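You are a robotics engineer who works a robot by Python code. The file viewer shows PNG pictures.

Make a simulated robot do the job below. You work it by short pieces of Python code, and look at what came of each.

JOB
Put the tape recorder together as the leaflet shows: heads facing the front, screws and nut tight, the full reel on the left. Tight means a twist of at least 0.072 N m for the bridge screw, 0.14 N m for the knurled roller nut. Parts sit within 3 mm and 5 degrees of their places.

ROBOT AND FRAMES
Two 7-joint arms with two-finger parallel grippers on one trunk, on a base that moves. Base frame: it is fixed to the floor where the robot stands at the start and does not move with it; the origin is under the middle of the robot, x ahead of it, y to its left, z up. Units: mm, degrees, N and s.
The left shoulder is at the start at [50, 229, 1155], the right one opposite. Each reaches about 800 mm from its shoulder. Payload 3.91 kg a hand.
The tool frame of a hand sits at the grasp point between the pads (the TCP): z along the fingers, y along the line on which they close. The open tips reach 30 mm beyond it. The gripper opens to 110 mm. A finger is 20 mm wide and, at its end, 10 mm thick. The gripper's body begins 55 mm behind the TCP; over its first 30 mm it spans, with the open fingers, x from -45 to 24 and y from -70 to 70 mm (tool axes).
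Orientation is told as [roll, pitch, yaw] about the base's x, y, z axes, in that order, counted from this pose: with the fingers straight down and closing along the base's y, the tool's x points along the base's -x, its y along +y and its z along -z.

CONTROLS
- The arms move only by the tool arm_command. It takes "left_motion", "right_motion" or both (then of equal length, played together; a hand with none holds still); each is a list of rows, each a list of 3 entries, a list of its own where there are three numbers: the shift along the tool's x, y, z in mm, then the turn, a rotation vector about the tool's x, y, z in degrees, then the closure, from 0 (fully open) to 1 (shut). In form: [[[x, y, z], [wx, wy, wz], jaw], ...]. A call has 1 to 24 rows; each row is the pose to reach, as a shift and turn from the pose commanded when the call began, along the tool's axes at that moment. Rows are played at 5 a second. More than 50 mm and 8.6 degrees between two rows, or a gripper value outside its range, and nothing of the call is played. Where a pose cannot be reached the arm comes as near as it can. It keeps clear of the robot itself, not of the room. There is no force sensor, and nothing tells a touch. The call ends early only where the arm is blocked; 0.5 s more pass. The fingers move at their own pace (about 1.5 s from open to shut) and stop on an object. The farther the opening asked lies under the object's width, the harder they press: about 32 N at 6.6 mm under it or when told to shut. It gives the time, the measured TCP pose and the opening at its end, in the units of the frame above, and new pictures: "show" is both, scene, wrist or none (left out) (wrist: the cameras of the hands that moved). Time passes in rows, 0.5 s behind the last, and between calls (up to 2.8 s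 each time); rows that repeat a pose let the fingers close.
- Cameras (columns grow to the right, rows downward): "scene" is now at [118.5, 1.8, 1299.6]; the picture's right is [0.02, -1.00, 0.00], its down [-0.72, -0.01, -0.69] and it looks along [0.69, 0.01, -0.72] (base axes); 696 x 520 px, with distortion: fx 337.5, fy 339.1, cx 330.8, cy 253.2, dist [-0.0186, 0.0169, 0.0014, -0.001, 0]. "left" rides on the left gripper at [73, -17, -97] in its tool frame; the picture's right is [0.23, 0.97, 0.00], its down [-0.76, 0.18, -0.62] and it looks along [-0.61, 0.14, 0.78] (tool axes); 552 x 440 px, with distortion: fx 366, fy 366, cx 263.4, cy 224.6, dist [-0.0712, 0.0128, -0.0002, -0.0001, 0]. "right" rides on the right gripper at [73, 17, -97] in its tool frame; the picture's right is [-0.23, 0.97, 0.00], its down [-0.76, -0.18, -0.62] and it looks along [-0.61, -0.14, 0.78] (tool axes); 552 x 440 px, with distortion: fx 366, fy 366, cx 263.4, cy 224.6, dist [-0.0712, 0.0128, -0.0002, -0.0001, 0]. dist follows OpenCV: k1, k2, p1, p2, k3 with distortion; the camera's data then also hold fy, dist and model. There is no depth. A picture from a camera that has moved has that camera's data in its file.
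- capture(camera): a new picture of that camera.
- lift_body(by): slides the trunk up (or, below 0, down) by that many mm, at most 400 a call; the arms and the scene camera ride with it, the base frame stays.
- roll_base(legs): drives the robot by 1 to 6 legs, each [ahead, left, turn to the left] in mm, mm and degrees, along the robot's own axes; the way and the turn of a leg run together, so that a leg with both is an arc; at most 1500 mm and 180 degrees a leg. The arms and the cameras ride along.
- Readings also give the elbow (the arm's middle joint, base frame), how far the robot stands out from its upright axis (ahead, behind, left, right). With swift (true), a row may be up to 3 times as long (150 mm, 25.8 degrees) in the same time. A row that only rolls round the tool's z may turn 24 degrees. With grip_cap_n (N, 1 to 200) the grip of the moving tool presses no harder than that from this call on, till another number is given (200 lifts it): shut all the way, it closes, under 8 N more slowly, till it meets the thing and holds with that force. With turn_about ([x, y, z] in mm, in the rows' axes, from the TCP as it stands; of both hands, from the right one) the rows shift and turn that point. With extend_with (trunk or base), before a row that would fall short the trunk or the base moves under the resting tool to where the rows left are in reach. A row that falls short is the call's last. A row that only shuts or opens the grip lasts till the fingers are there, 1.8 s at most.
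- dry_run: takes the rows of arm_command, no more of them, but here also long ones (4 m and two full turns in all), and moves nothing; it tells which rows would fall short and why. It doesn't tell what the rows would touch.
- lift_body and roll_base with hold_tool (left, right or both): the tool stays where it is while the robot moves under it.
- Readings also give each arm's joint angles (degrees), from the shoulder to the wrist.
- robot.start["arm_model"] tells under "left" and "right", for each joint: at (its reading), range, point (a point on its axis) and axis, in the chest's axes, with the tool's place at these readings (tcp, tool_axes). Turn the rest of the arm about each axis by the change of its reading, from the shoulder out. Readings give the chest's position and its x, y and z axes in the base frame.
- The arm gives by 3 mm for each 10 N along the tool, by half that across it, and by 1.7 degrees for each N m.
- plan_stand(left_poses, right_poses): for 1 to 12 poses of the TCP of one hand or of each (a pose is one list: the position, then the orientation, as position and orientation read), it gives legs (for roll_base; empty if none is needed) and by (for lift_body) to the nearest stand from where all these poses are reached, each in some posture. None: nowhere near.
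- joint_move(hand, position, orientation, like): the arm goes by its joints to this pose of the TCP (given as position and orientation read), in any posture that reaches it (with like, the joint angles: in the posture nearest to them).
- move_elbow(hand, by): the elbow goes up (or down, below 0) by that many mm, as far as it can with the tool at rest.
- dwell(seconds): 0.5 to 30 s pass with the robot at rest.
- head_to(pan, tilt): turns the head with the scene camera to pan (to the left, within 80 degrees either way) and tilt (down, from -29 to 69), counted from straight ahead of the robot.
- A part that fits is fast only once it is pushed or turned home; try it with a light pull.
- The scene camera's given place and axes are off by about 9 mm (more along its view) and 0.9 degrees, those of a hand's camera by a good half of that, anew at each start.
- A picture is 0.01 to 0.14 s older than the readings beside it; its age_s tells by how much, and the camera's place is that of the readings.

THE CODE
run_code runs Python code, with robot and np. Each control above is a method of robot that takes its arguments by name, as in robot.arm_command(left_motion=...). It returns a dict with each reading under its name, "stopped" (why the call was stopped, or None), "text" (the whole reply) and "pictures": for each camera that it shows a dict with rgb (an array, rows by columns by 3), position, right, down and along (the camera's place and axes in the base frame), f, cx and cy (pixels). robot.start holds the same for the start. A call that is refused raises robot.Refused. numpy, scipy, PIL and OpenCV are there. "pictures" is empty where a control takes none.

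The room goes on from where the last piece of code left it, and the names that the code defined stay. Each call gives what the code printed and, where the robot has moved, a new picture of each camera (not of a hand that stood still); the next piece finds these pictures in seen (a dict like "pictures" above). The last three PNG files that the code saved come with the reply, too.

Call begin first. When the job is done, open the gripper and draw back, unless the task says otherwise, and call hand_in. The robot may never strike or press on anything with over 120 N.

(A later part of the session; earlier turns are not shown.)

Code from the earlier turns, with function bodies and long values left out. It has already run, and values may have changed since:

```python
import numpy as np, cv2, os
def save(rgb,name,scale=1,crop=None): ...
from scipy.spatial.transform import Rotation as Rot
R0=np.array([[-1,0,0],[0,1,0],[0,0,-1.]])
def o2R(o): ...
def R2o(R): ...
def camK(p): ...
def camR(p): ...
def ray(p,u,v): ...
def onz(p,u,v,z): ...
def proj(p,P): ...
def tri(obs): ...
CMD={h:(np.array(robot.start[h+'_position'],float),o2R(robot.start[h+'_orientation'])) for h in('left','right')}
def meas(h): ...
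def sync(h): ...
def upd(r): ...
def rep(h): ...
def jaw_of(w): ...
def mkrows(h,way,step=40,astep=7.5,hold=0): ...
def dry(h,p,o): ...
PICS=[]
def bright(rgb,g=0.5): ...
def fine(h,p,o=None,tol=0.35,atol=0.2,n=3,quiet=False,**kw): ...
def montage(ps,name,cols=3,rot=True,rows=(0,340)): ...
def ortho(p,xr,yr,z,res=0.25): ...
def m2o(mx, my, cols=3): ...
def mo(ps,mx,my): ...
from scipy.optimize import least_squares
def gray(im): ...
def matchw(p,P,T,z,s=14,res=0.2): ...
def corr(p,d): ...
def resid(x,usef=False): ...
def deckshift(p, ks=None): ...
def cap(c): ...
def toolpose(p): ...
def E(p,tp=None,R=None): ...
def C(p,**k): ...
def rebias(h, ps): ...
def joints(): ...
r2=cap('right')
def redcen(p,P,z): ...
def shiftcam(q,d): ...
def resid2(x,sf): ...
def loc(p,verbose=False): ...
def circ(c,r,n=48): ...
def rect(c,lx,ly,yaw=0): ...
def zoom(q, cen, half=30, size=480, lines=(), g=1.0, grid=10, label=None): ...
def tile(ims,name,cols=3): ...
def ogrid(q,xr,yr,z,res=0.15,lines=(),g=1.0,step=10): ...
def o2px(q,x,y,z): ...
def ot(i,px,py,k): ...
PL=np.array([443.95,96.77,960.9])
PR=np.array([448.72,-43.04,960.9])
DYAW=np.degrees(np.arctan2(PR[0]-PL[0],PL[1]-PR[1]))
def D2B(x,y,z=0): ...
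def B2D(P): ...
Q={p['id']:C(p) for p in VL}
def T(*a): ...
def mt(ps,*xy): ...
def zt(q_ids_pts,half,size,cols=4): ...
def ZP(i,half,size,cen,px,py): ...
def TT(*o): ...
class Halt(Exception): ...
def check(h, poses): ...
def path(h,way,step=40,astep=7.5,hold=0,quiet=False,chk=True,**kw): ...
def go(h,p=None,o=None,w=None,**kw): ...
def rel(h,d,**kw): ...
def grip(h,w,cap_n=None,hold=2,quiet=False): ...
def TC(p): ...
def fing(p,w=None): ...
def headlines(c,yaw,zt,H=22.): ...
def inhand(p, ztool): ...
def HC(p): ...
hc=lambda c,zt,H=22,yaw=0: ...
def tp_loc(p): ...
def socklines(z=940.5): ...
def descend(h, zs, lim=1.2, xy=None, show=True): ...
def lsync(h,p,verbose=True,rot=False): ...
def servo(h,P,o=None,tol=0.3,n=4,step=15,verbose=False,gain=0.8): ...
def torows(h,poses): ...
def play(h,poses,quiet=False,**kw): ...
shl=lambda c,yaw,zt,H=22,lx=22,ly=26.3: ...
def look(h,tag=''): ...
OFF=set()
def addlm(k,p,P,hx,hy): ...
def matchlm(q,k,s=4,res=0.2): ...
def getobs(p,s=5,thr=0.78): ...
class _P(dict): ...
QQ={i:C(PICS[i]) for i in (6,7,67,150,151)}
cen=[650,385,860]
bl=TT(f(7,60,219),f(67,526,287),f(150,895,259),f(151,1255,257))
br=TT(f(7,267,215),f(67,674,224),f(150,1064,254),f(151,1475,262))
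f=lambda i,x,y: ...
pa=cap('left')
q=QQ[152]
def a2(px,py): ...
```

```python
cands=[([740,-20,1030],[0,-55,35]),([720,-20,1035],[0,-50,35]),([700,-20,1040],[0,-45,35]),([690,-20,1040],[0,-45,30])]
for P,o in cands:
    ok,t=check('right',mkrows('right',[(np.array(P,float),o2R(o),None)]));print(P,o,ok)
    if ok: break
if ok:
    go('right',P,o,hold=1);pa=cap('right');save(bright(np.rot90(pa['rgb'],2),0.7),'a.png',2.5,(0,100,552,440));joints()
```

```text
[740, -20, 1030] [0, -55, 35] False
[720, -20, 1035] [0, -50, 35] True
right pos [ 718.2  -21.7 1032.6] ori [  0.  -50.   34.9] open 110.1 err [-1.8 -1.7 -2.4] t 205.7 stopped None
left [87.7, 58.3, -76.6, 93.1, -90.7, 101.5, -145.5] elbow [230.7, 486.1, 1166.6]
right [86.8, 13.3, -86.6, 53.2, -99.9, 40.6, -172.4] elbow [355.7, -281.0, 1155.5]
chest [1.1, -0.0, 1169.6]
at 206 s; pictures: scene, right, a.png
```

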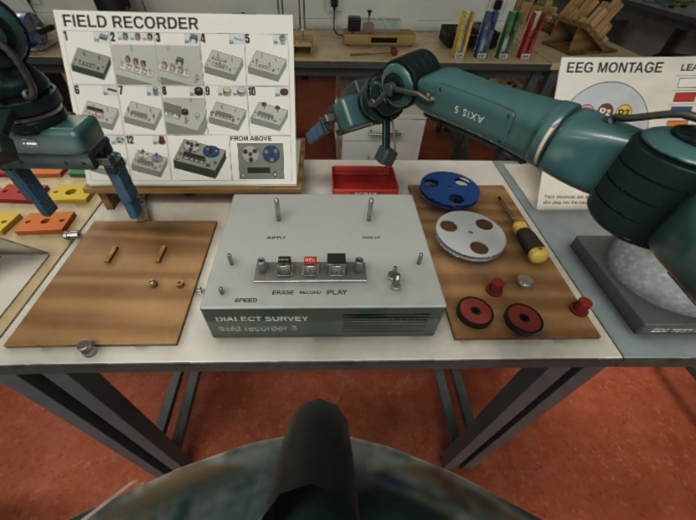

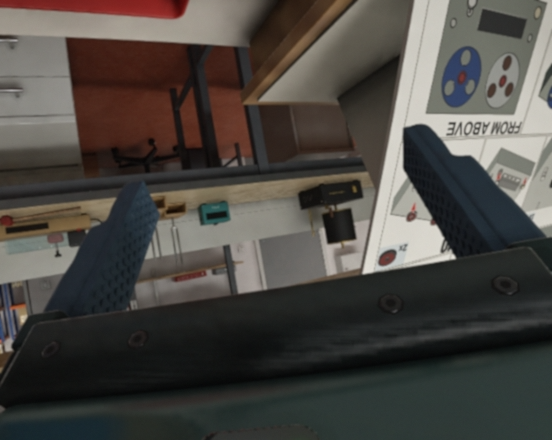

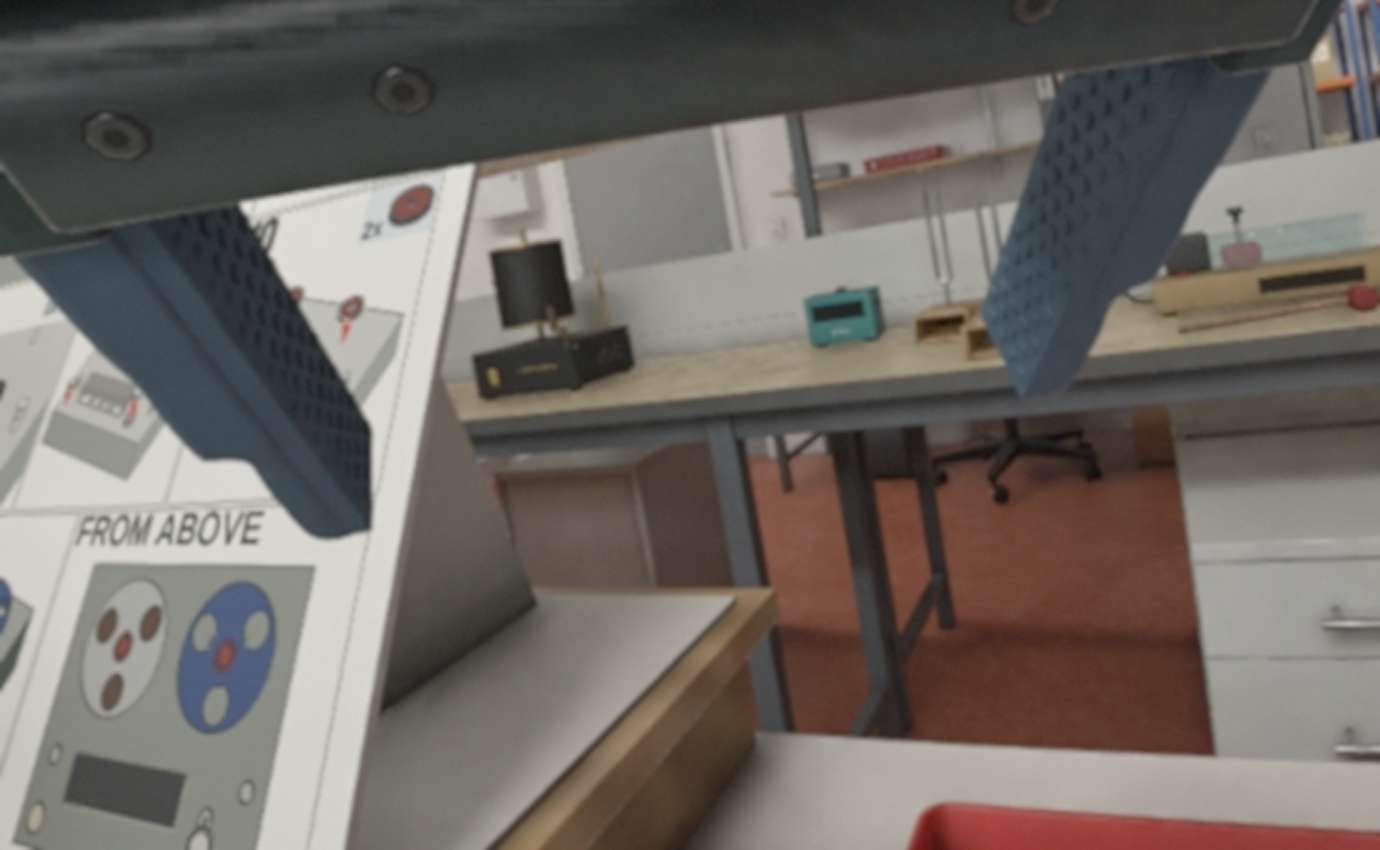

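```python
go('right',[600,-120,1080],[0,-20,10],quiet=True);go('right',[430,-300,1100],[0,0,0],quiet=True)
f=lambda i,x,y:ZP(i,60,400,[680,480,880],x,y)
print('leaflet BL');TT(f(6,141,473),f(150,940,443),(C(PICS[0]),431,94),(C(PICS[5]),551-(60+27/3),439-(100+770/3)))
print('leaflet TR');TT((C(PICS[0]),47,276),(C(PICS[3]),551-(60+990/3),439-(100+221/3)))
print('leaflet BR');TT((C(PICS[0]),66,15),(C(PICS[4]),551-(60+1070/3),439-(100+870/3)))
print('shelf top R',onz(C(PICS[4]),551-(60+1106/3),439-(100+912/3),909))
B0=np.array([638.2,383.9,0]);bd=np.array([np.cos(np.radians(28.2)),np.sin(np.radians(28.2)),0])
def tip2tcp(tip,o): return np.array(tip,float)-30*o2R(o)[:,2]
ob=[0,-30,28.2];tipb=B0+32*bd+[0,0,858]
tcpb=tip2tcp(tipb,ob);print(tcpb)
path('left',[(tcpb-70*o2R(ob)[:,2],ob,32),(tcpb-25*o2R(ob)[:,2],None,None)],hold=2)
pa=cap('left');rebias('left',[pa])
def fingW(P,R,w):
    out=[]
    for s in(1,-1): out.append(P+np.array([[10,s*w/2,30],[10,s*(w/2+10),30],[-10,s*(w/2+10),30],[-10,s*w/2,30],[10,s*w/2,30]])@R.T)
    return out
tile([zoom(C(pa),tipb,90,700,lines=fingW(tcpb,o2R(ob),32)+[np.array([B0+[0,0,863],B0+60*bd+[0,0,860]])],g=0.7,grid=50)],'a.png')
```

```text
leaflet BL
[682.91 491.47 915.78] [1.18, 1.41, 1.02, 0.64]
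leaflet TR
[ 846.19   75.14 1177.24] [1.11, 1.11]
leaflet BR
[698.    69.09 914.18] [0.49, 0.49]
shelf top R [690.85  60.52 909.  ]
[653.18 391.93 883.98]
left pos [644.8 388.9 902.4] ori [  0.  -29.9  28. ] open 55.5 err [ 2.63  2.87 -3.23] t 212.1 stopped None
rebias [ 2.45  3.19 -2.64] [-0.05  0.16 -0.19]
at 212 s; pictures: scene, right, left, a.png
```

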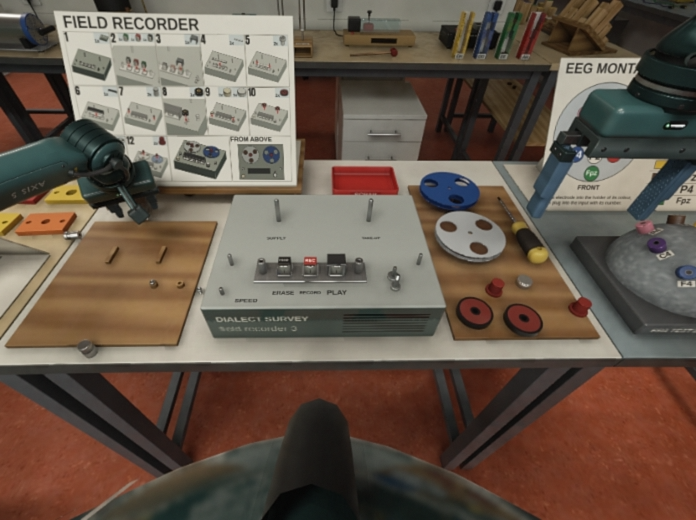

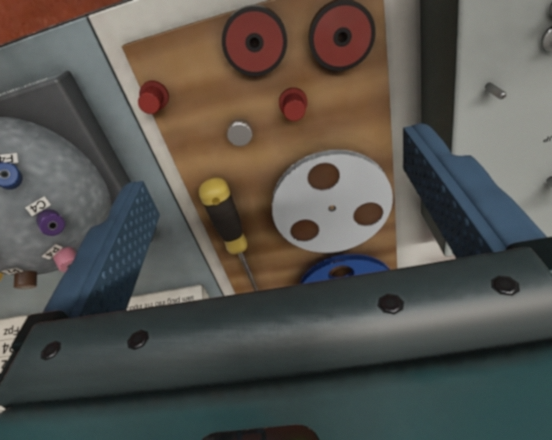

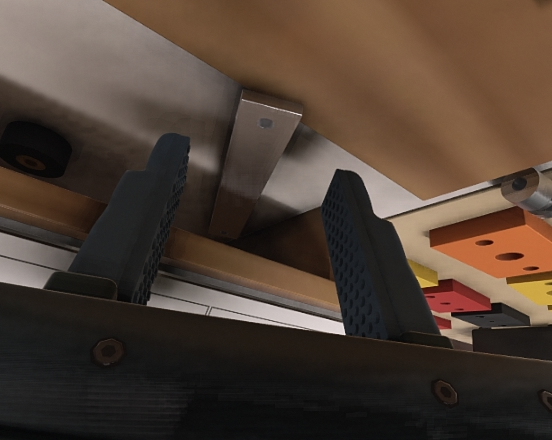

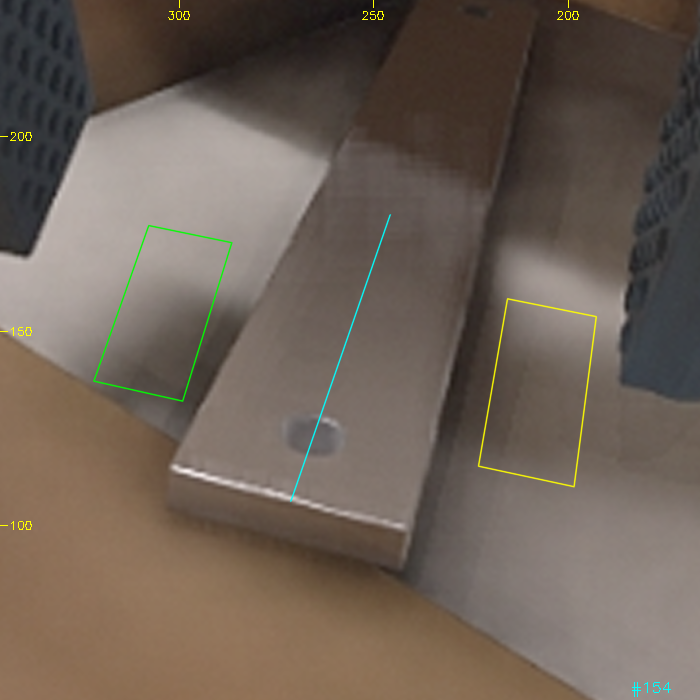

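```python
grip('left',30,200)
go('left',tcpb+[0.5,0.5,10],ob,hold=1,step=12);pa=cap('left');rebias('left',[pa])
go('left',tcpb+[0.5,0.5,0.3],ob,hold=1,step=5);pb=cap('left')
grip('left',0)
pc=cap('left')
tile([zoom(TC(x),[0,0,30],70,500,g=0.6,grid=50) for x in (pb,pc)],'a.png')
```

```text
left pos [644.8 389.  902.7] ori [  0.  -29.9  28. ] open 29.6 err [ 0.19 -0.21 -0.29] t 213.7 stopped None
left pos [653.3 390.4 893.5] ori [  0.1 -29.9  28.1] open 29.6 err [-0.38 -2.03 -0.48] t 214.5 stopped None
rebias [-0.55 -2.45  0.23] [ 0.05  0.08 -0.09]
left pos [655.3 393.6 883. ] ori [ -0.1 -30.   28.6] open 29.6 err [ 1.62  1.17 -1.28] t 215.3 stopped None
left pos [654.6 392.5 883.5] ori [  0.  -30.1  28.5] open 21.0 err [ 0.92  0.07 -0.78] t 216.3 stopped None
at 216 s; pictures: scene, left, a.png
```

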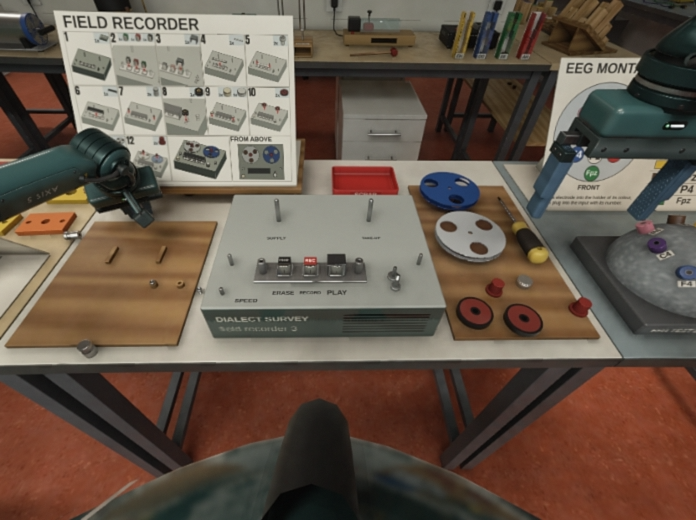

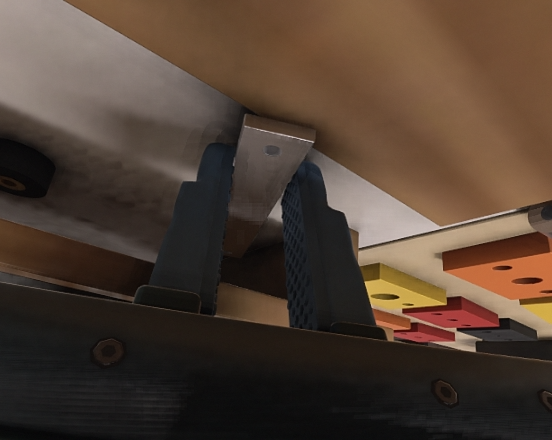

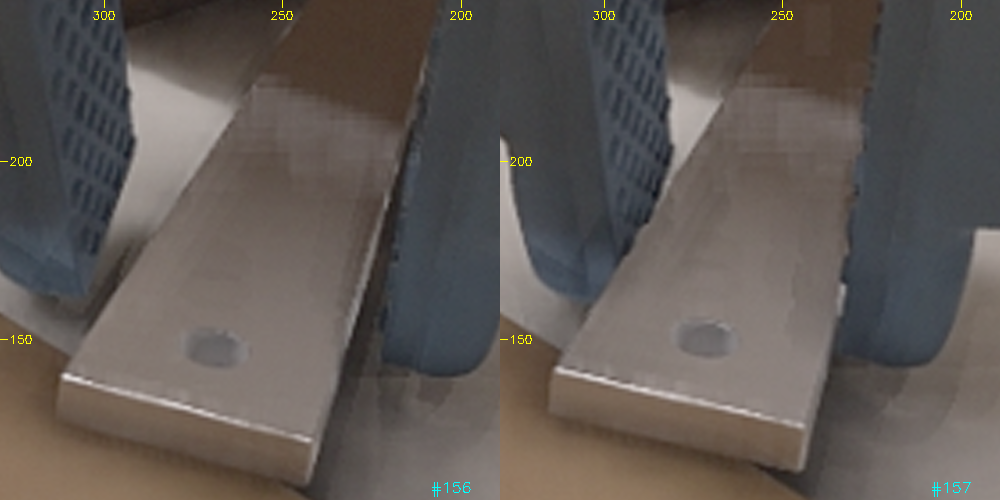

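```python
rel('left',-8*bd+[0,0,20],hold=1,step=8)
pd=cap('left')
tile([zoom(TC(x),(255,190),90,500,g=0.6,grid=50) for x in (pc,pd)],'a.png')
def mp(i,u,v): return (C(PICS[i]),u,v)
tile([ogrid(C(PICS[i]),(520,590),(300,420),864,0.15,step=10) for i in (66,67,64,14)],'b.png',2)
```

```text
left pos [648.2 387.9 905.2] ori [  0.1 -30.   28.5] open 21.0 err [ 1.57 -0.75  0.92] t 217.3 stopped None
at 217 s; pictures: scene, left, a.png, b.png
```

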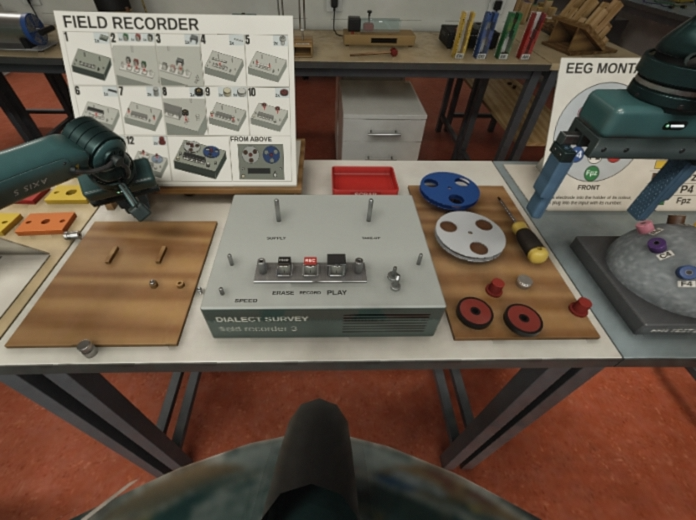

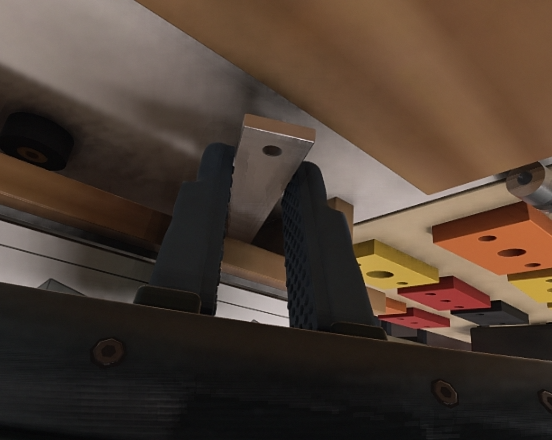

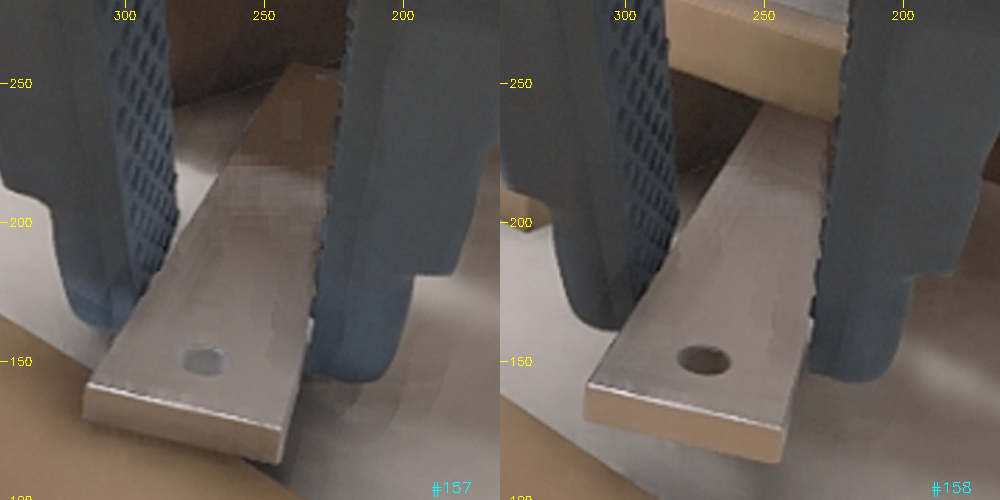

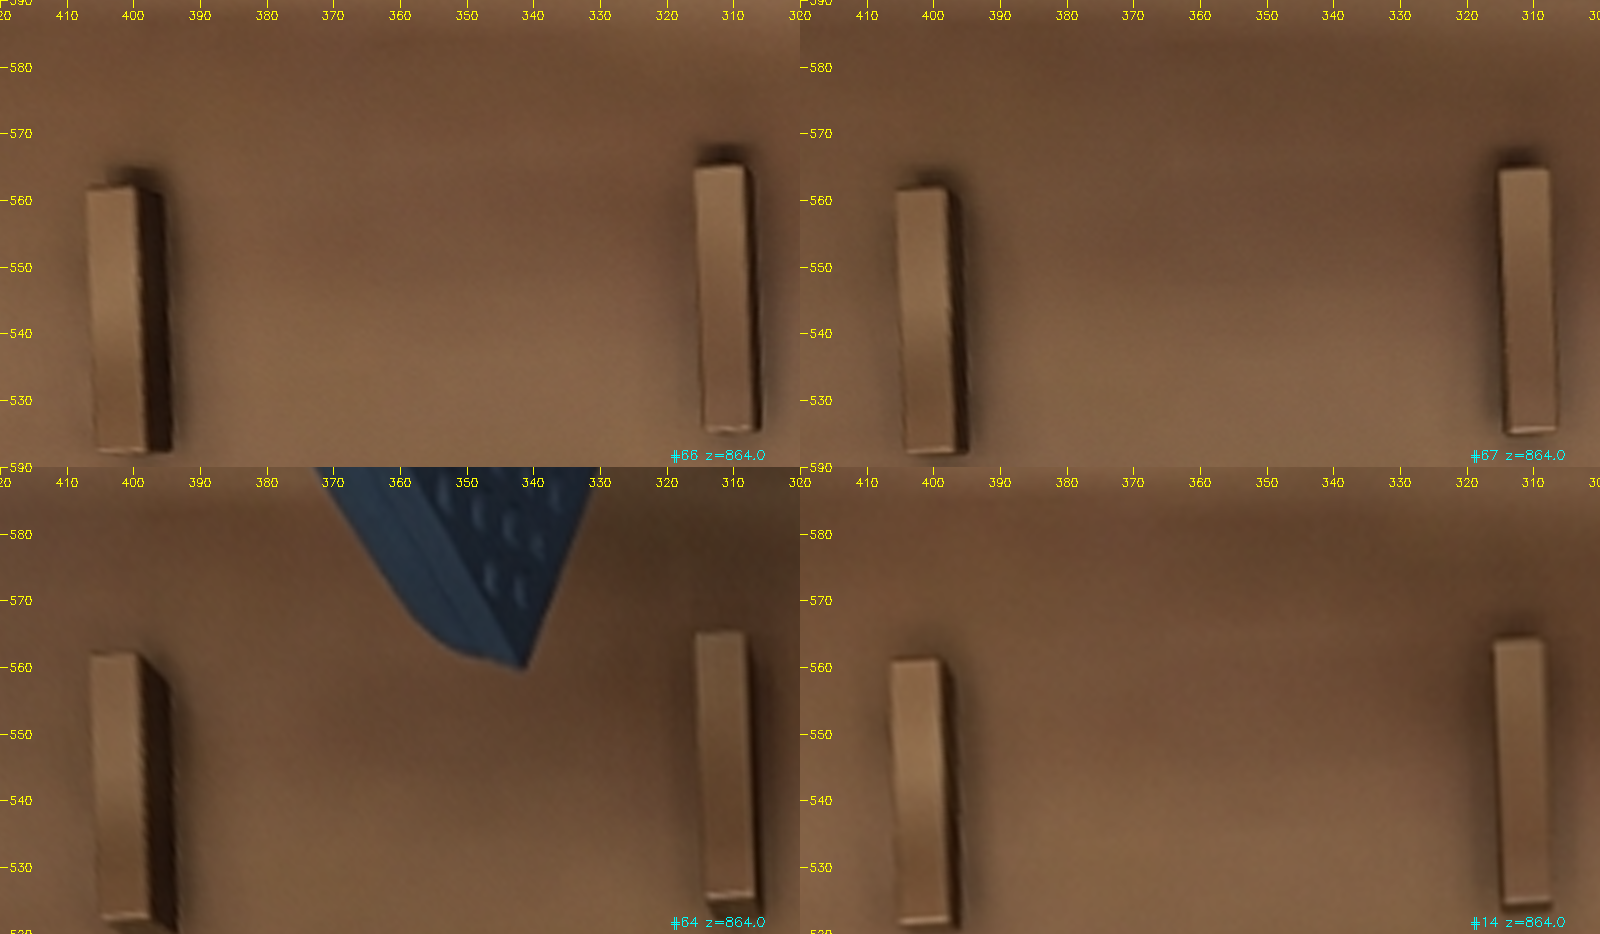

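```python
rel('left',-135*bd+[0,0,4],hold=1,step=25)
pe=cap('left')
rel('left',[-30,-20,170],step=35,quiet=True)
go('left',[450,250,1100],[0,0,28.2],quiet=True)
pf=cap('left')
oB=[0,-32.6,270+DYAW]
tipP=D2B(0,80-32,28+0.5+20);tP=tip2tcp(tipP,oB);print(tP)
way=[(None,o2R([0,0,150]),None),(None,o2R([0,0,272]),None),(np.array([450,200,1080.]),o2R(oB),None),(tP+[0,0,30],None,None),(tP-[0,0,20],None,None)]
print(check('left',mkrows('left',way)))
tile([zoom(TC(x),(255,200),100,500,g=0.6,grid=50) for x in (pe,pf)],'a.png')
```

```text
left pos [527.4 324.2 907.6] ori [  0.  -30.2  28.4] open 21.0 err [-0.26 -0.66 -0.68] t 219.0 stopped None
[ 444.15   90.99 1006.78]
(True, 'every row is in reach')
at 222 s; pictures: scene, left, a.png
```

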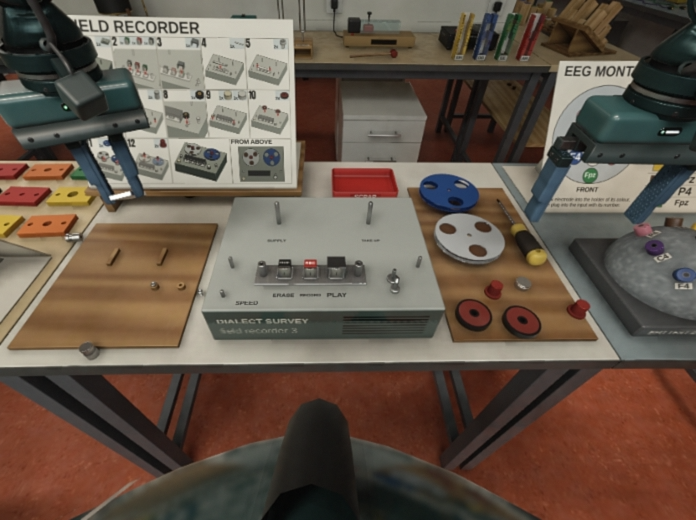

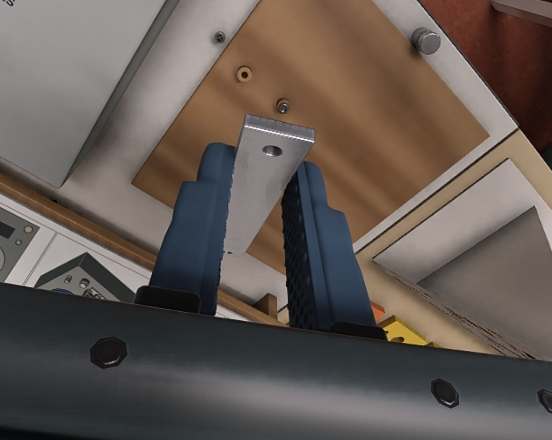

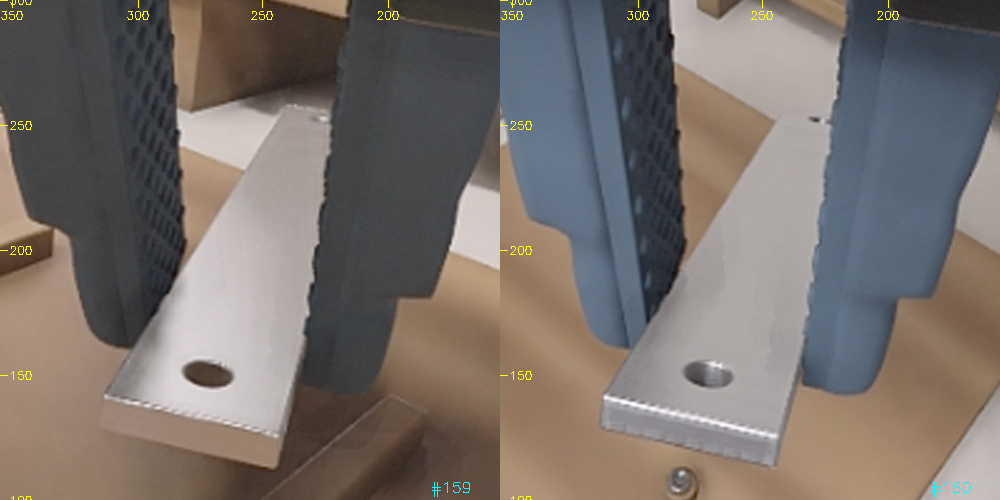

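```python
go('left',o=[0,0,150],quiet=True);go('left',o=[0,0,272],quiet=True)
go('left',[450,200,1080],oB,quiet=True)
go('left',tP+[0,0,15],hold=1)
pg,a=look('left')
tile([zoom(TC(pg),(278,145),45,600,g=0.7,grid=10),zoom(TC(pg),(235,250),22,600,g=0.7,grid=10)],'a.png')
```

```text
left pos [ 444.2   92.3 1021.2] ori [  0.4 -32.7 -87.9] open 21.0 err [ 0.05  1.31 -0.58] t 228.1 stopped None
 cmd [ 444.15   90.99 1021.78] at [ 444.43   92.17 1021.57] deck [ 0.32 65.33] err [ 0.28  1.18 -0.21] ori [  0.45 -32.65 -87.94] w 12 open 21.0
at 228 s; pictures: scene, left, a.png
```

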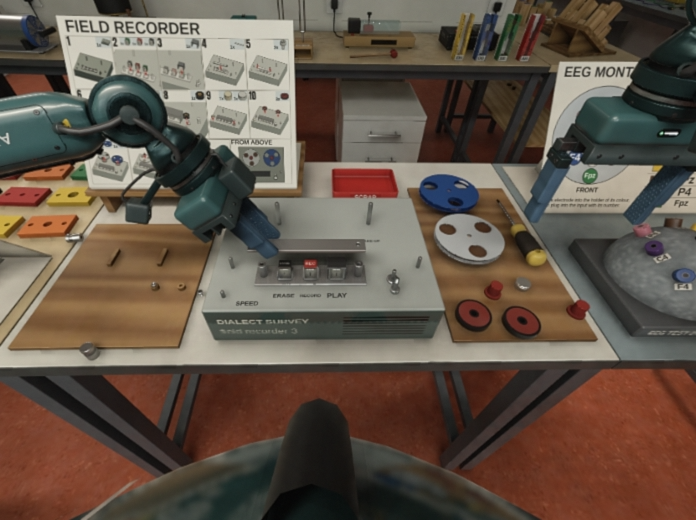

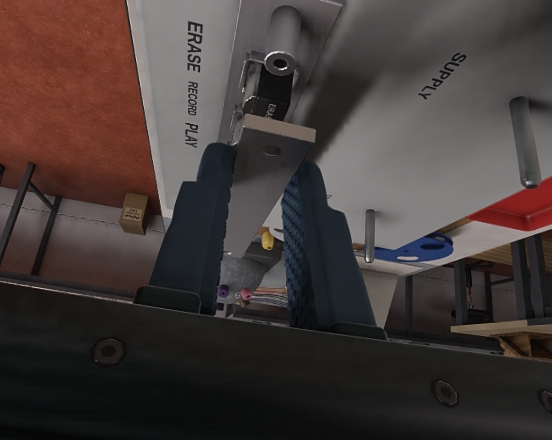

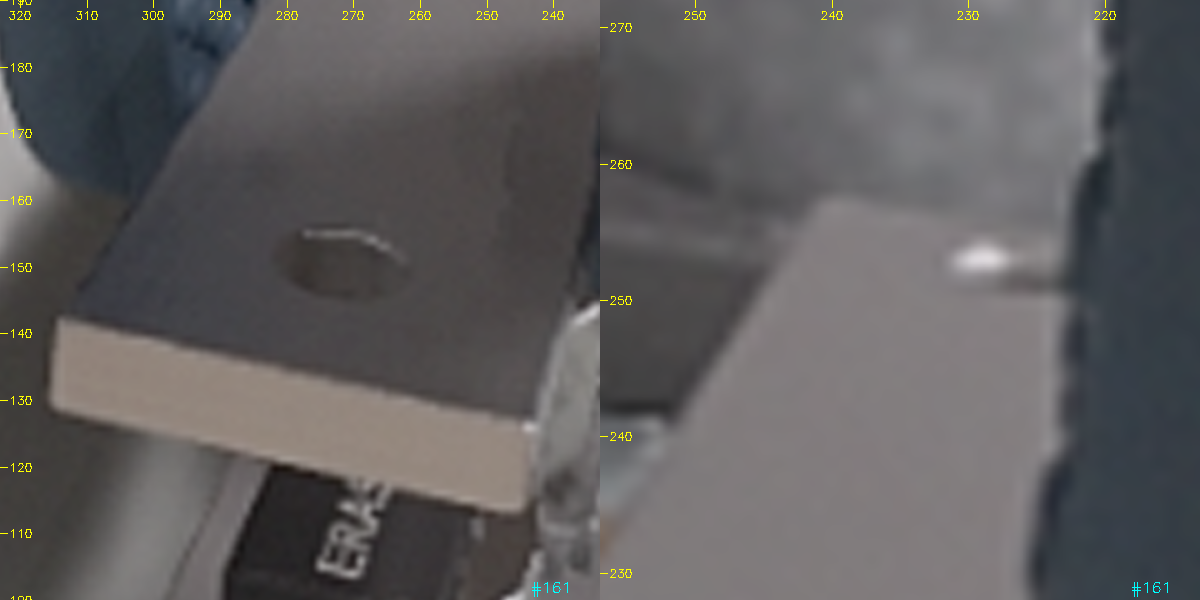

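```python
# bridge frame: x along the strip (near end -L), y to the left, z up; origin on the top face at the middle
uvs=np.array([(271.5,150.6),(314.3,142.8),(242.6,126.3),(315.6,129),(244.3,113),(227.3,252),(240.7,257.6)])
qh=HC(pg)
def bpts(x):
    L,t=x[6],x[7];M=np.array([[-70,0,0],[-L,11,0],[-L,-11,0],[-L,11,-t],[-L,-11,-t],[70,0,0],[L,11,0]])
    return x[:3]+M@Rot.from_euler('xyz',x[3:6],degrees=True).as_matrix().T
f=lambda x:np.r_[np.ravel(proj(qh,bpts(x))-uvs)/0.4,(x[6]-80)/2,x[3]/1.0,x[5]/0.4,(bpts(x)[0,1]-0.1)/0.25]
s=least_squares(f,[40,0,-55,0,33,0,80,4.5]);print(s.x,s.fun,np.sqrt(np.diag(np.linalg.inv(s.jac.T@s.jac))))
BH=(s.x[:3].copy(),Rot.from_euler('xyz',s.x[3:6],degrees=True).as_matrix());BT=s.x[7]
Rb=Rot.from_euler('z',270+DYAW,degrees=True).as_matrix()
Rh=Rb@BH[1].T; cB=D2B(0,0,27.9+BT); tB=cB-Rh@BH[0];RB=Rh@R0;print(tB,R2o(RB))
```

```text
[ 40.03   0.01 -52.5   -0.05  33.08  -0.16  79.8    4.76] [ 0.37  0.25  0.06 -0.62 -0.97  0.28 -0.23  0.38  0.68 -0.28 -0.7  -0.35  0.72  0.31 -0.1  -0.05 -0.4   0.29] [0.36 0.12 0.51 0.34 0.11 0.09 0.29 0.14]
[444.07  89.02 987.81] [ -0.05 -33.08 -87.89]
at 228 s; pictures: none, as the robot has not moved
```

```python
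OFF|={'hREC','hERA'}
lsync('left',pg,rot=True)
p=servo('left',tB+[0,0,7],RB,verbose=True)
D=descend('left',[992,990,988.5,987.5,986.5],lim=0.9)
def bridge_in_world(p):
    a,R=tp_loc(p);Rw=R@R0.T;c=a+Rw@BH[0];Rb=Rw@BH[1]
    return B2D(c+Rb@[-70,0,0]),B2D(c+Rb@[70,0,0])
print(bridge_in_world(D[-1]))
```

```text
loc tool [ 444.43   92.17 1021.57] [  0.45 -32.65 -87.94] words 12 err [ 0.28  1.18 -0.21] [-0.04 -0.38  0.35]
   [ 1.17 -0.44 -0.7 ] [ 0.03  0.04 -0.26]
   [-0.72 -0.47  0.54] [ 0.02  0.04 -0.26]
   [ 0.01 -0.35 -0.18] [ 0.01  0.03 -0.22]
   [-0.01  0.69 -0.06] [ 0.02  0.05 -0.27]
servo n 4 at [444.06  89.7  994.75] err [-0.01  0.69 -0.06] rot [ 0.02  0.05 -0.27] words 10
 z cmd 992.0 at [444.    88.84 991.22] err [-0.07 -0.18 -0.78] ori [ -0.14 -33.06 -88.11] w 10 open 21.0
 z cmd 990.0 at [444.19  88.79 989.84] err [ 0.11 -0.22 -0.16] ori [ -0.1  -33.06 -88.11] w 10 open 21.0
 z cmd 988.5 at [444.27  88.8  987.74] err [ 0.2  -0.21 -0.76] ori [ -0.11 -33.07 -88.11] w 10 open 21.0
 z cmd 987.5 at [444.18  88.76 987.72] err [ 0.1  -0.26  0.22] ori [ -0.11 -33.07 -88.11] w 10 open 21.0
 z cmd 986.5 at [444.49  88.72 987.37] err [ 0.41 -0.3   0.87] ori [ -0.03 -33.21 -88.2 ] w 10 open 21.0
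(array([ 0.45, 69.63, 32.19]), array([ -0.3 , -70.37,  32.53]))
at 234 s; pictures: scene, left
```

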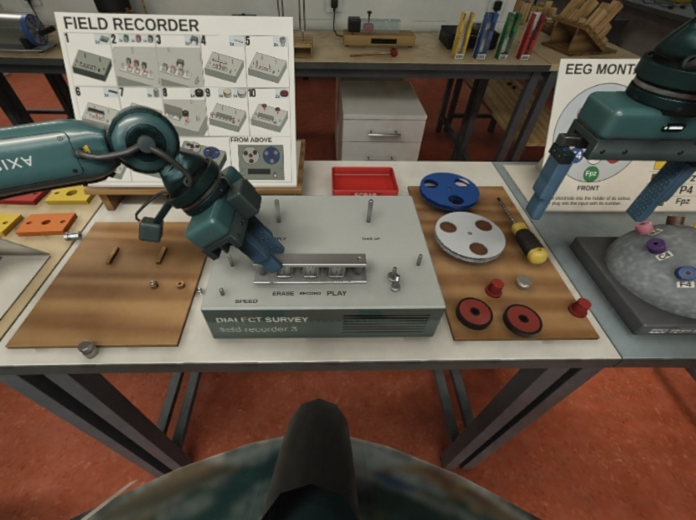

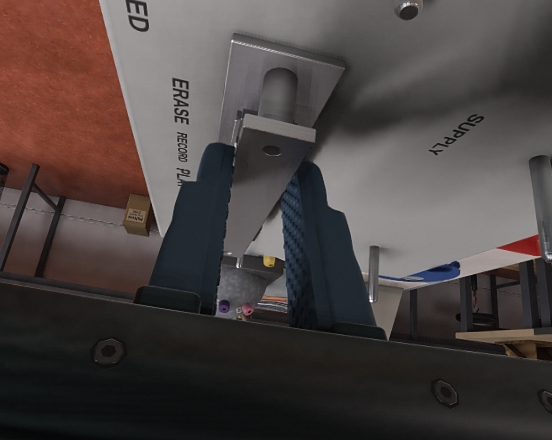

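```python
rel('left',[0,0.3,1.1],hold=1,quiet=True,chk=False);p,a=look('left');print(bridge_in_world(p))
grip('left',32,hold=1)
rel('left',[0,5,50],step=12,quiet=True)
go('left',[450,110,1070],[0,0,272],w=110,quiet=True)
go('left',o=[0,0,140],quiet=True);go('left',o=[0,0,0],quiet=True)
def above(h,P,dist=150,pitch=28,yaw=0):
    # TCP pose that puts the camera straight above P
    R=o2R([0,pitch,yaw]);t=np.array(TC(PICS[60] if h=='left' else r2)['position']);return np.array(P,float)+[0,0,dist]-R@t,[0,pitch,yaw]
P,o=above('left',PL,160);print(P);go('left',P,o,hold=1);pa,a=look('left');lsync('left',pa)
P,o=above('left',PR,160);go('left',P,o,hold=1);pb,a=look('left');lsync('left',pb)
def holeview(p,P,z=965.7): return ogrid(loc(p),(P[0]-14,P[0]+14),(P[1]-14,P[1]+14),z,0.05,step=5,g=0.7,lines=[circ([P[0],P[1],z],3.6)])
tile([holeview(pa,PL),holeview(pb,PR)],'a.png');print(loc(pa)['position'],loc(pb)['position'])
```

```text
cmd [444.07  89.32 987.6 ] at [444.47  89.74 987.37] deck [ 0.28 62.9 ] err [ 0.4   0.42 -0.23] ori [ -0.1  -33.2  -88.09] w 11 open 21.0
(array([ 0.44, 70.66, 32.19]), array([ -0.15, -69.34,  32.5 ]))
left pos [445.1  88.7 986.3] ori [ -0.1 -33.2 -88.2] open 31.9 err [ 1.03 -0.62 -1.3 ] t 235.1 stopped None
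[ 463.07  111.53 1006.82]
left pos [ 462.4  111.  1007.5] ori [ 0.2 28.3 -0.3] open 109.9 err [-0.67 -0.53  0.68] t 243.3 stopped None
 cmd [ 463.07  111.53 1006.82] at [ 462.67  110.32 1006.62] deck [19.17 82.85] err [-0.4  -1.21 -0.2 ] ori [ 0.04 28.34 -0.31] w 13 open 109.9
loc tool [ 462.67  110.32 1006.62] [ 0.04 28.34 -0.31] words 13 err [-0.4  -1.21 -0.2 ] [ 0.04  0.34 -0.33]
left pos [ 466.9  -27.3 1005.6] ori [ 0.1 28.1 -0.3] open 109.9 err [-0.94  0.98 -1.22] t 244.7 stopped None
 cmd [ 467.84  -28.28 1006.82] at [ 467.53  -27.78 1005.63] deck [ 19.32 -55.34] err [-0.31  0.49 -1.19] ori [ 0.   28.21 -0.29] w 16 open 109.9
loc tool [ 467.53  -27.78 1005.63] [ 0.   28.21 -0.29] words 16 err [-0.31  0.49 -1.19] [ 0.    0.21 -0.3 ]
[ 444.13   95.59 1120.8 ] [ 448.75  -42.46 1119.78]
at 245 s; pictures: scene, left, a.png
```

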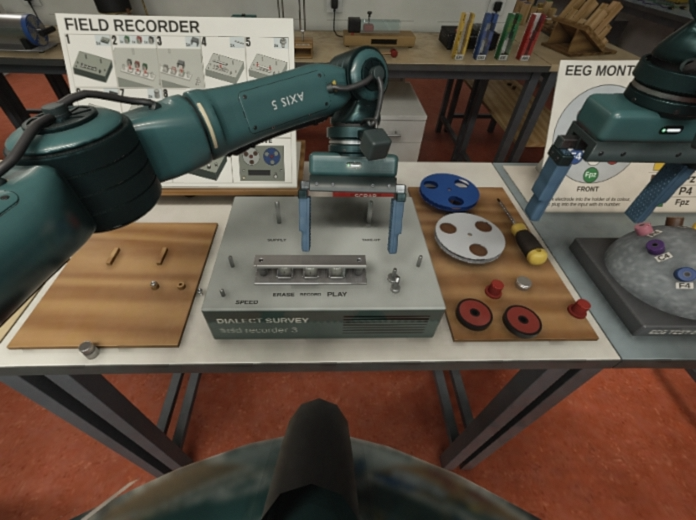

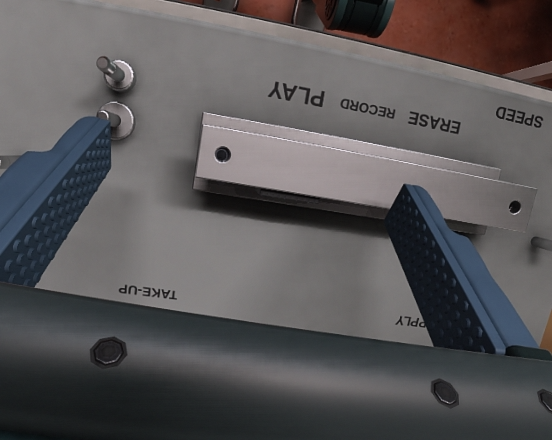

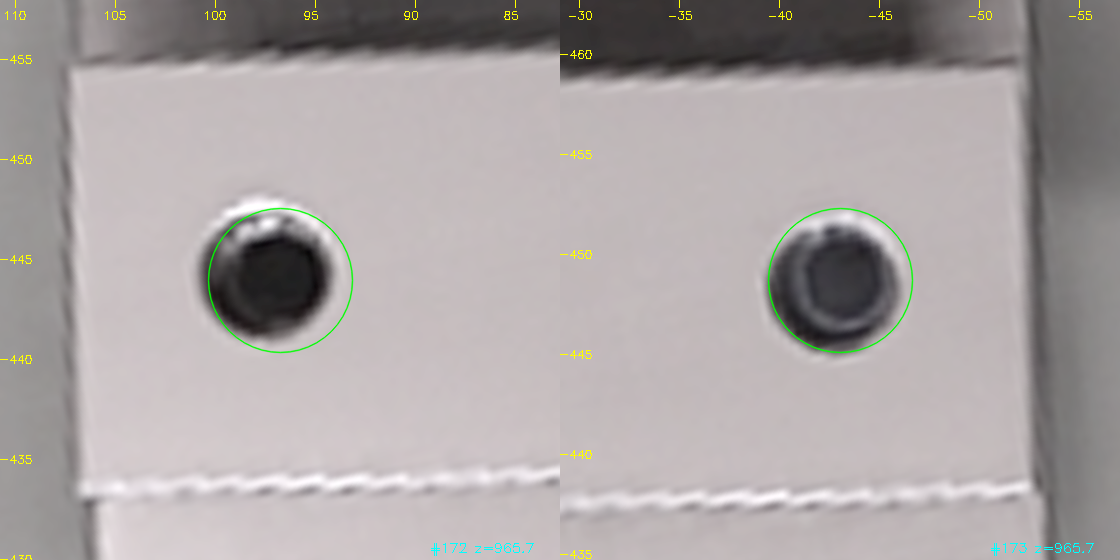

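```python
path('left',[([460,100,1040],[0,0,0],50),([470,260,1020],None,None)],quiet=True)
VS=[]
for P,o in [([470,290,925],[0,0,0]),([465,285,905],[0,-35,0]),([470,290,925],[0,28,0])]:
    go('left',P,o,hold=2,quiet=True);VS.append(cap('left'))
path('left',[([470,280,980],[0,0,0],None),(None,[0,0,135],None),(None,[0,0,270],None),([468,225,925],None,None)],hold=2,quiet=True);VS.append(cap('left'))
go('left',[468,240,905],[0,-30,270],hold=2,quiet=True);VS.append(cap('left'))
rebias('left',VS[-2:])
S1=np.array([474.6,297.9,867.]);S2=np.array([467.8,218.7,857.])
tile([zoom(C(x),S1,28,400,g=0.8) for x in VS[:3]]+[zoom(C(x),S2,28,400,g=0.8) for x in (VS[1],VS[3],VS[4])],'a.png',3)
```

```text
rebias [ 2.16 -1.6   0.69] [-0.04  0.04 -0.15]
at 258 s; pictures: scene, left, a.png
```

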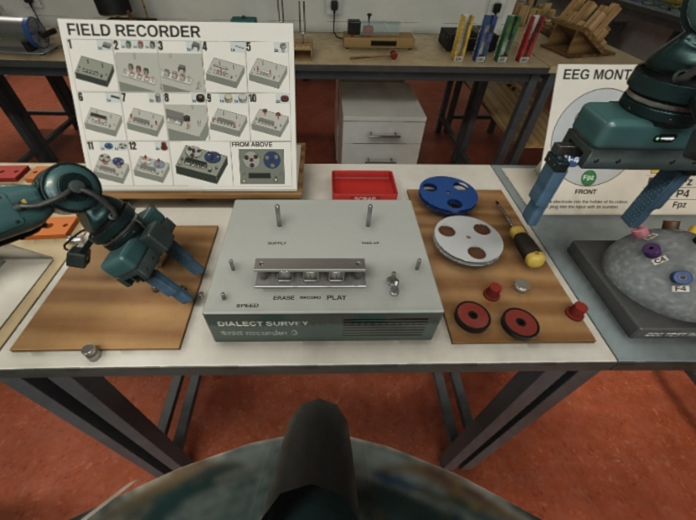

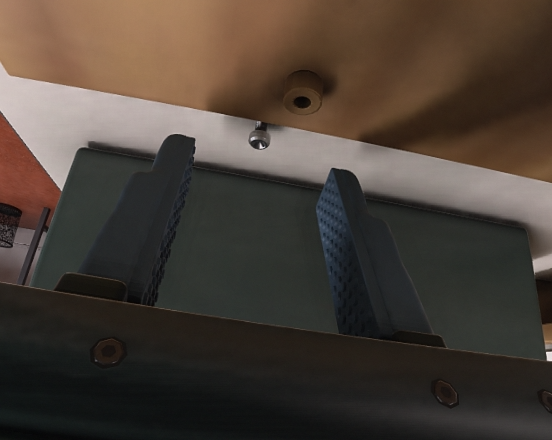

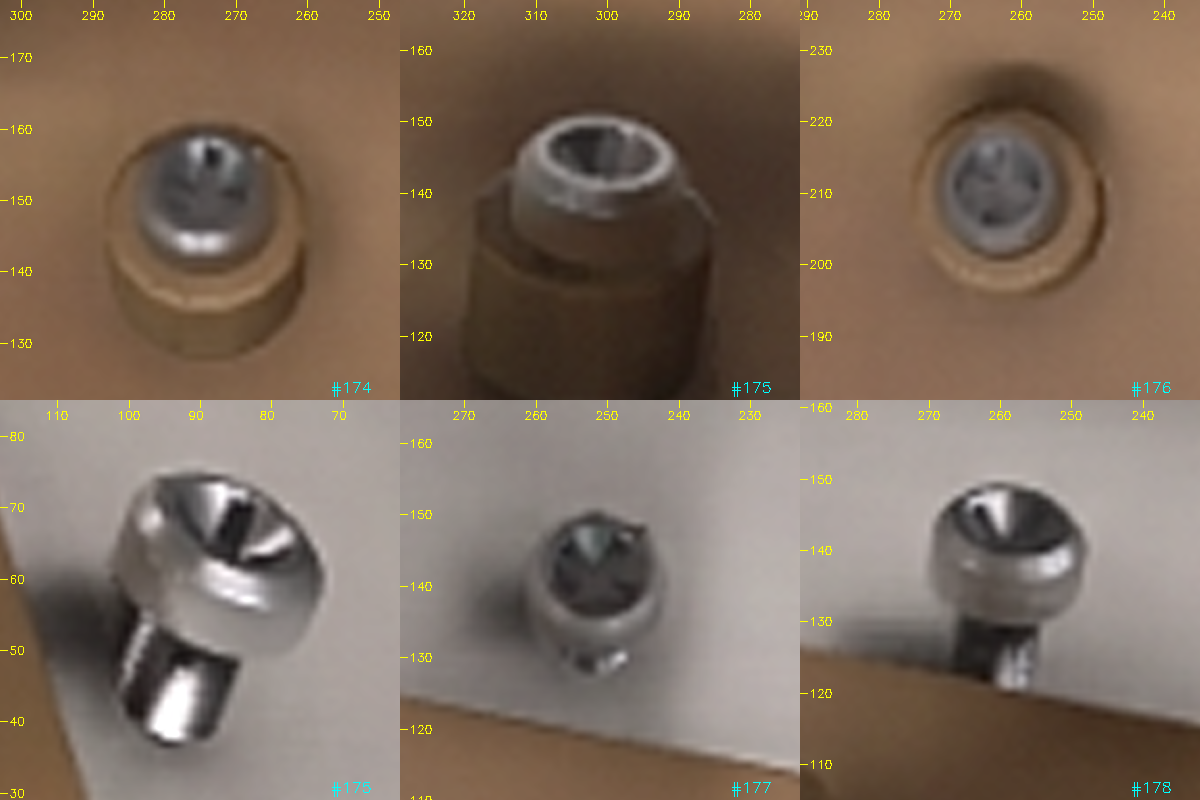

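```python
q=[C(x) for x in VS]
S1=TT((q[0],273.5,153),(q[1],301,145.5),(q[2],263.3,211))
S2=TT((q[1],85.5,67),(q[3],251,143),(q[4],259,144.5))
def screwl(top,hh=3.9,L=8,D=9.4,d=5): 
    top=np.array(top,float);return [circ(top,3.4),circ(top-[0,0,hh],D/2),circ(top-[0,0,hh+L],d/2)]
def tweak(qq,P,uv):
    # shift a camera sideways so that P lands on uv
    o,d=ray(qq,*uv);v=np.array(P)-o;return shiftcam(qq,np.r_[v-d*(v@d),0,0,0])
tile([zoom(tweak(q[1],S1,(301,145.5)),S1-[0,0,4],24,400,g=0.8,lines=screwl(S1)[:2]),zoom(tweak(q[1],S2,(85.5,67)),S2-[0,0,5],28,400,g=0.8,lines=screwl(S2)),zoom(tweak(q[3],S2,(251,143)),S2,20,400,g=0.8,lines=screwl(S2)),zoom(tweak(q[4],S2,(259,144.5)),S2-[0,0,4],20,400,g=0.8,lines=screwl(S2))],'a.png',4)
```

```text
[474.98 297.79 869.57] [0.57, 0.42, 0.16]
[468.   218.21 861.63] [0.49, 0.19, 0.65]
at 258 s; pictures: a.png
```

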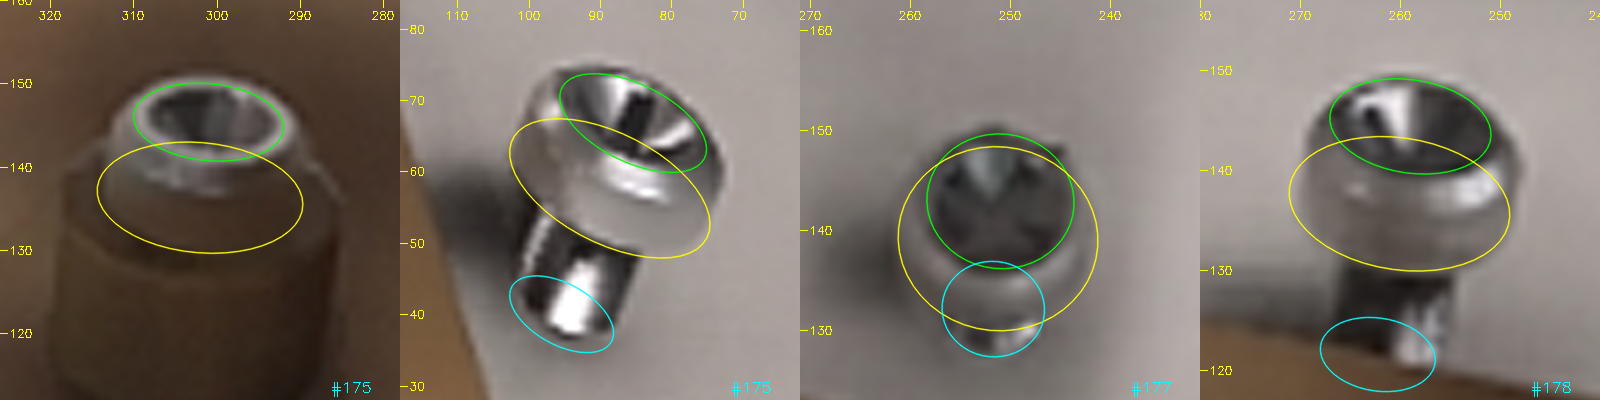

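```python
path('left',[([468,218.2,925],[0,0,270],22),([468,218.2,905],None,None)],hold=2,step=20,quiet=True);pa=cap('left')
go('left',[468,218.2,895],hold=1,step=10,quiet=True);pb=cap('left');rebias('left',[pa,pb])
print(toolpose(pa)[0],toolpose(pb)[0],pb['open'])
tile([ogrid(HC(x),(-12,12),(-12,12),861.7-z,0.05,step=2,g=0.8,lines=[circ([0,0,861.7-z],3.4)]) for x,z in((pa,CMD['left'][0][2]+10),(pb,CMD['left'][0][2]))],'a.png')
```

```text
rebias [-1.57  2.62  0.38] [ 0.09  0.1  -0.09]
[467.13 220.   905.14] [465.73 221.63 895.61] 21.6
at 260 s; pictures: scene, left, a.png
```

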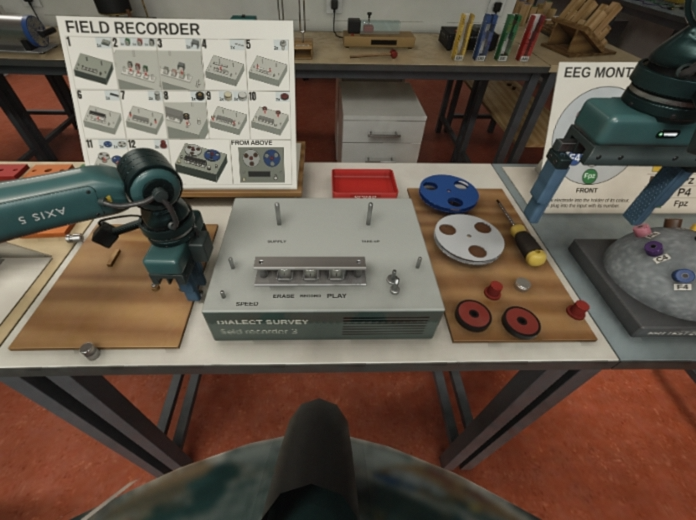

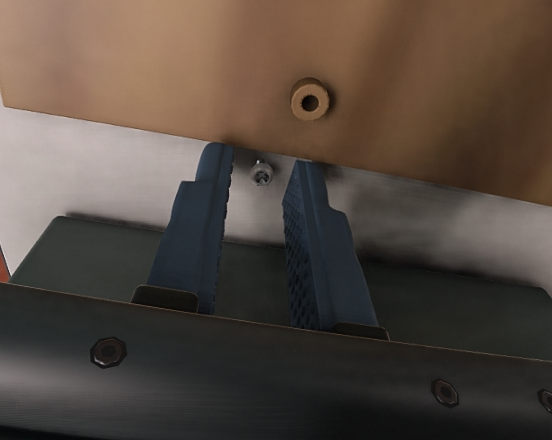

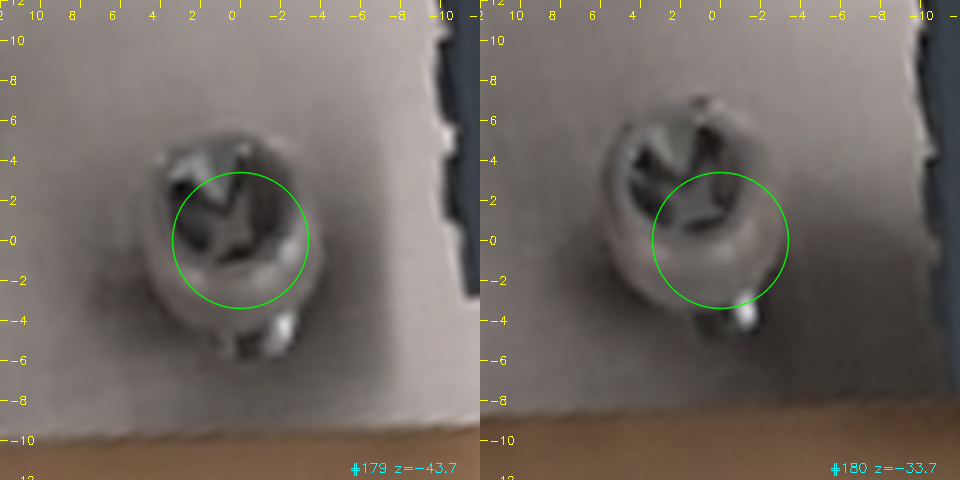

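```python
def hmove(h,dx,dy,dz=0,**kw):
    # move by a hand-frame offset (x away from the camera, y left, z up)
    Rw=CMD[h][1]@R0.T; return rel(h,Rw@np.array([dx,dy,dz],float),**kw)
hmove('left',3.5,1.5,-4,hold=1,quiet=True);pa=cap('left');za=CMD['left'][0][2]
hmove('left',0,0,887.6-za,hold=1,quiet=True);pb=cap('left');zb=CMD['left'][0][2]
print(toolpose(pa)[0],toolpose(pb)[0],CMD['left'][0])
def scview(x,z): return ogrid(HC(x),(-12,12),(-12,12),z,0.05,step=2,g=0.8,lines=[circ([0,0,z],3.4),circ([0,0,z-3.9],4.5)])
tile([scview(pa,861.7-za),scview(pb,861.7-zb)],'a.png')
```

```text
[469.77 217.46 892.77] [468.64 217.55 888.28] [467.91 217.33 887.6 ]
at 262 s; pictures: scene, left, a.png
```

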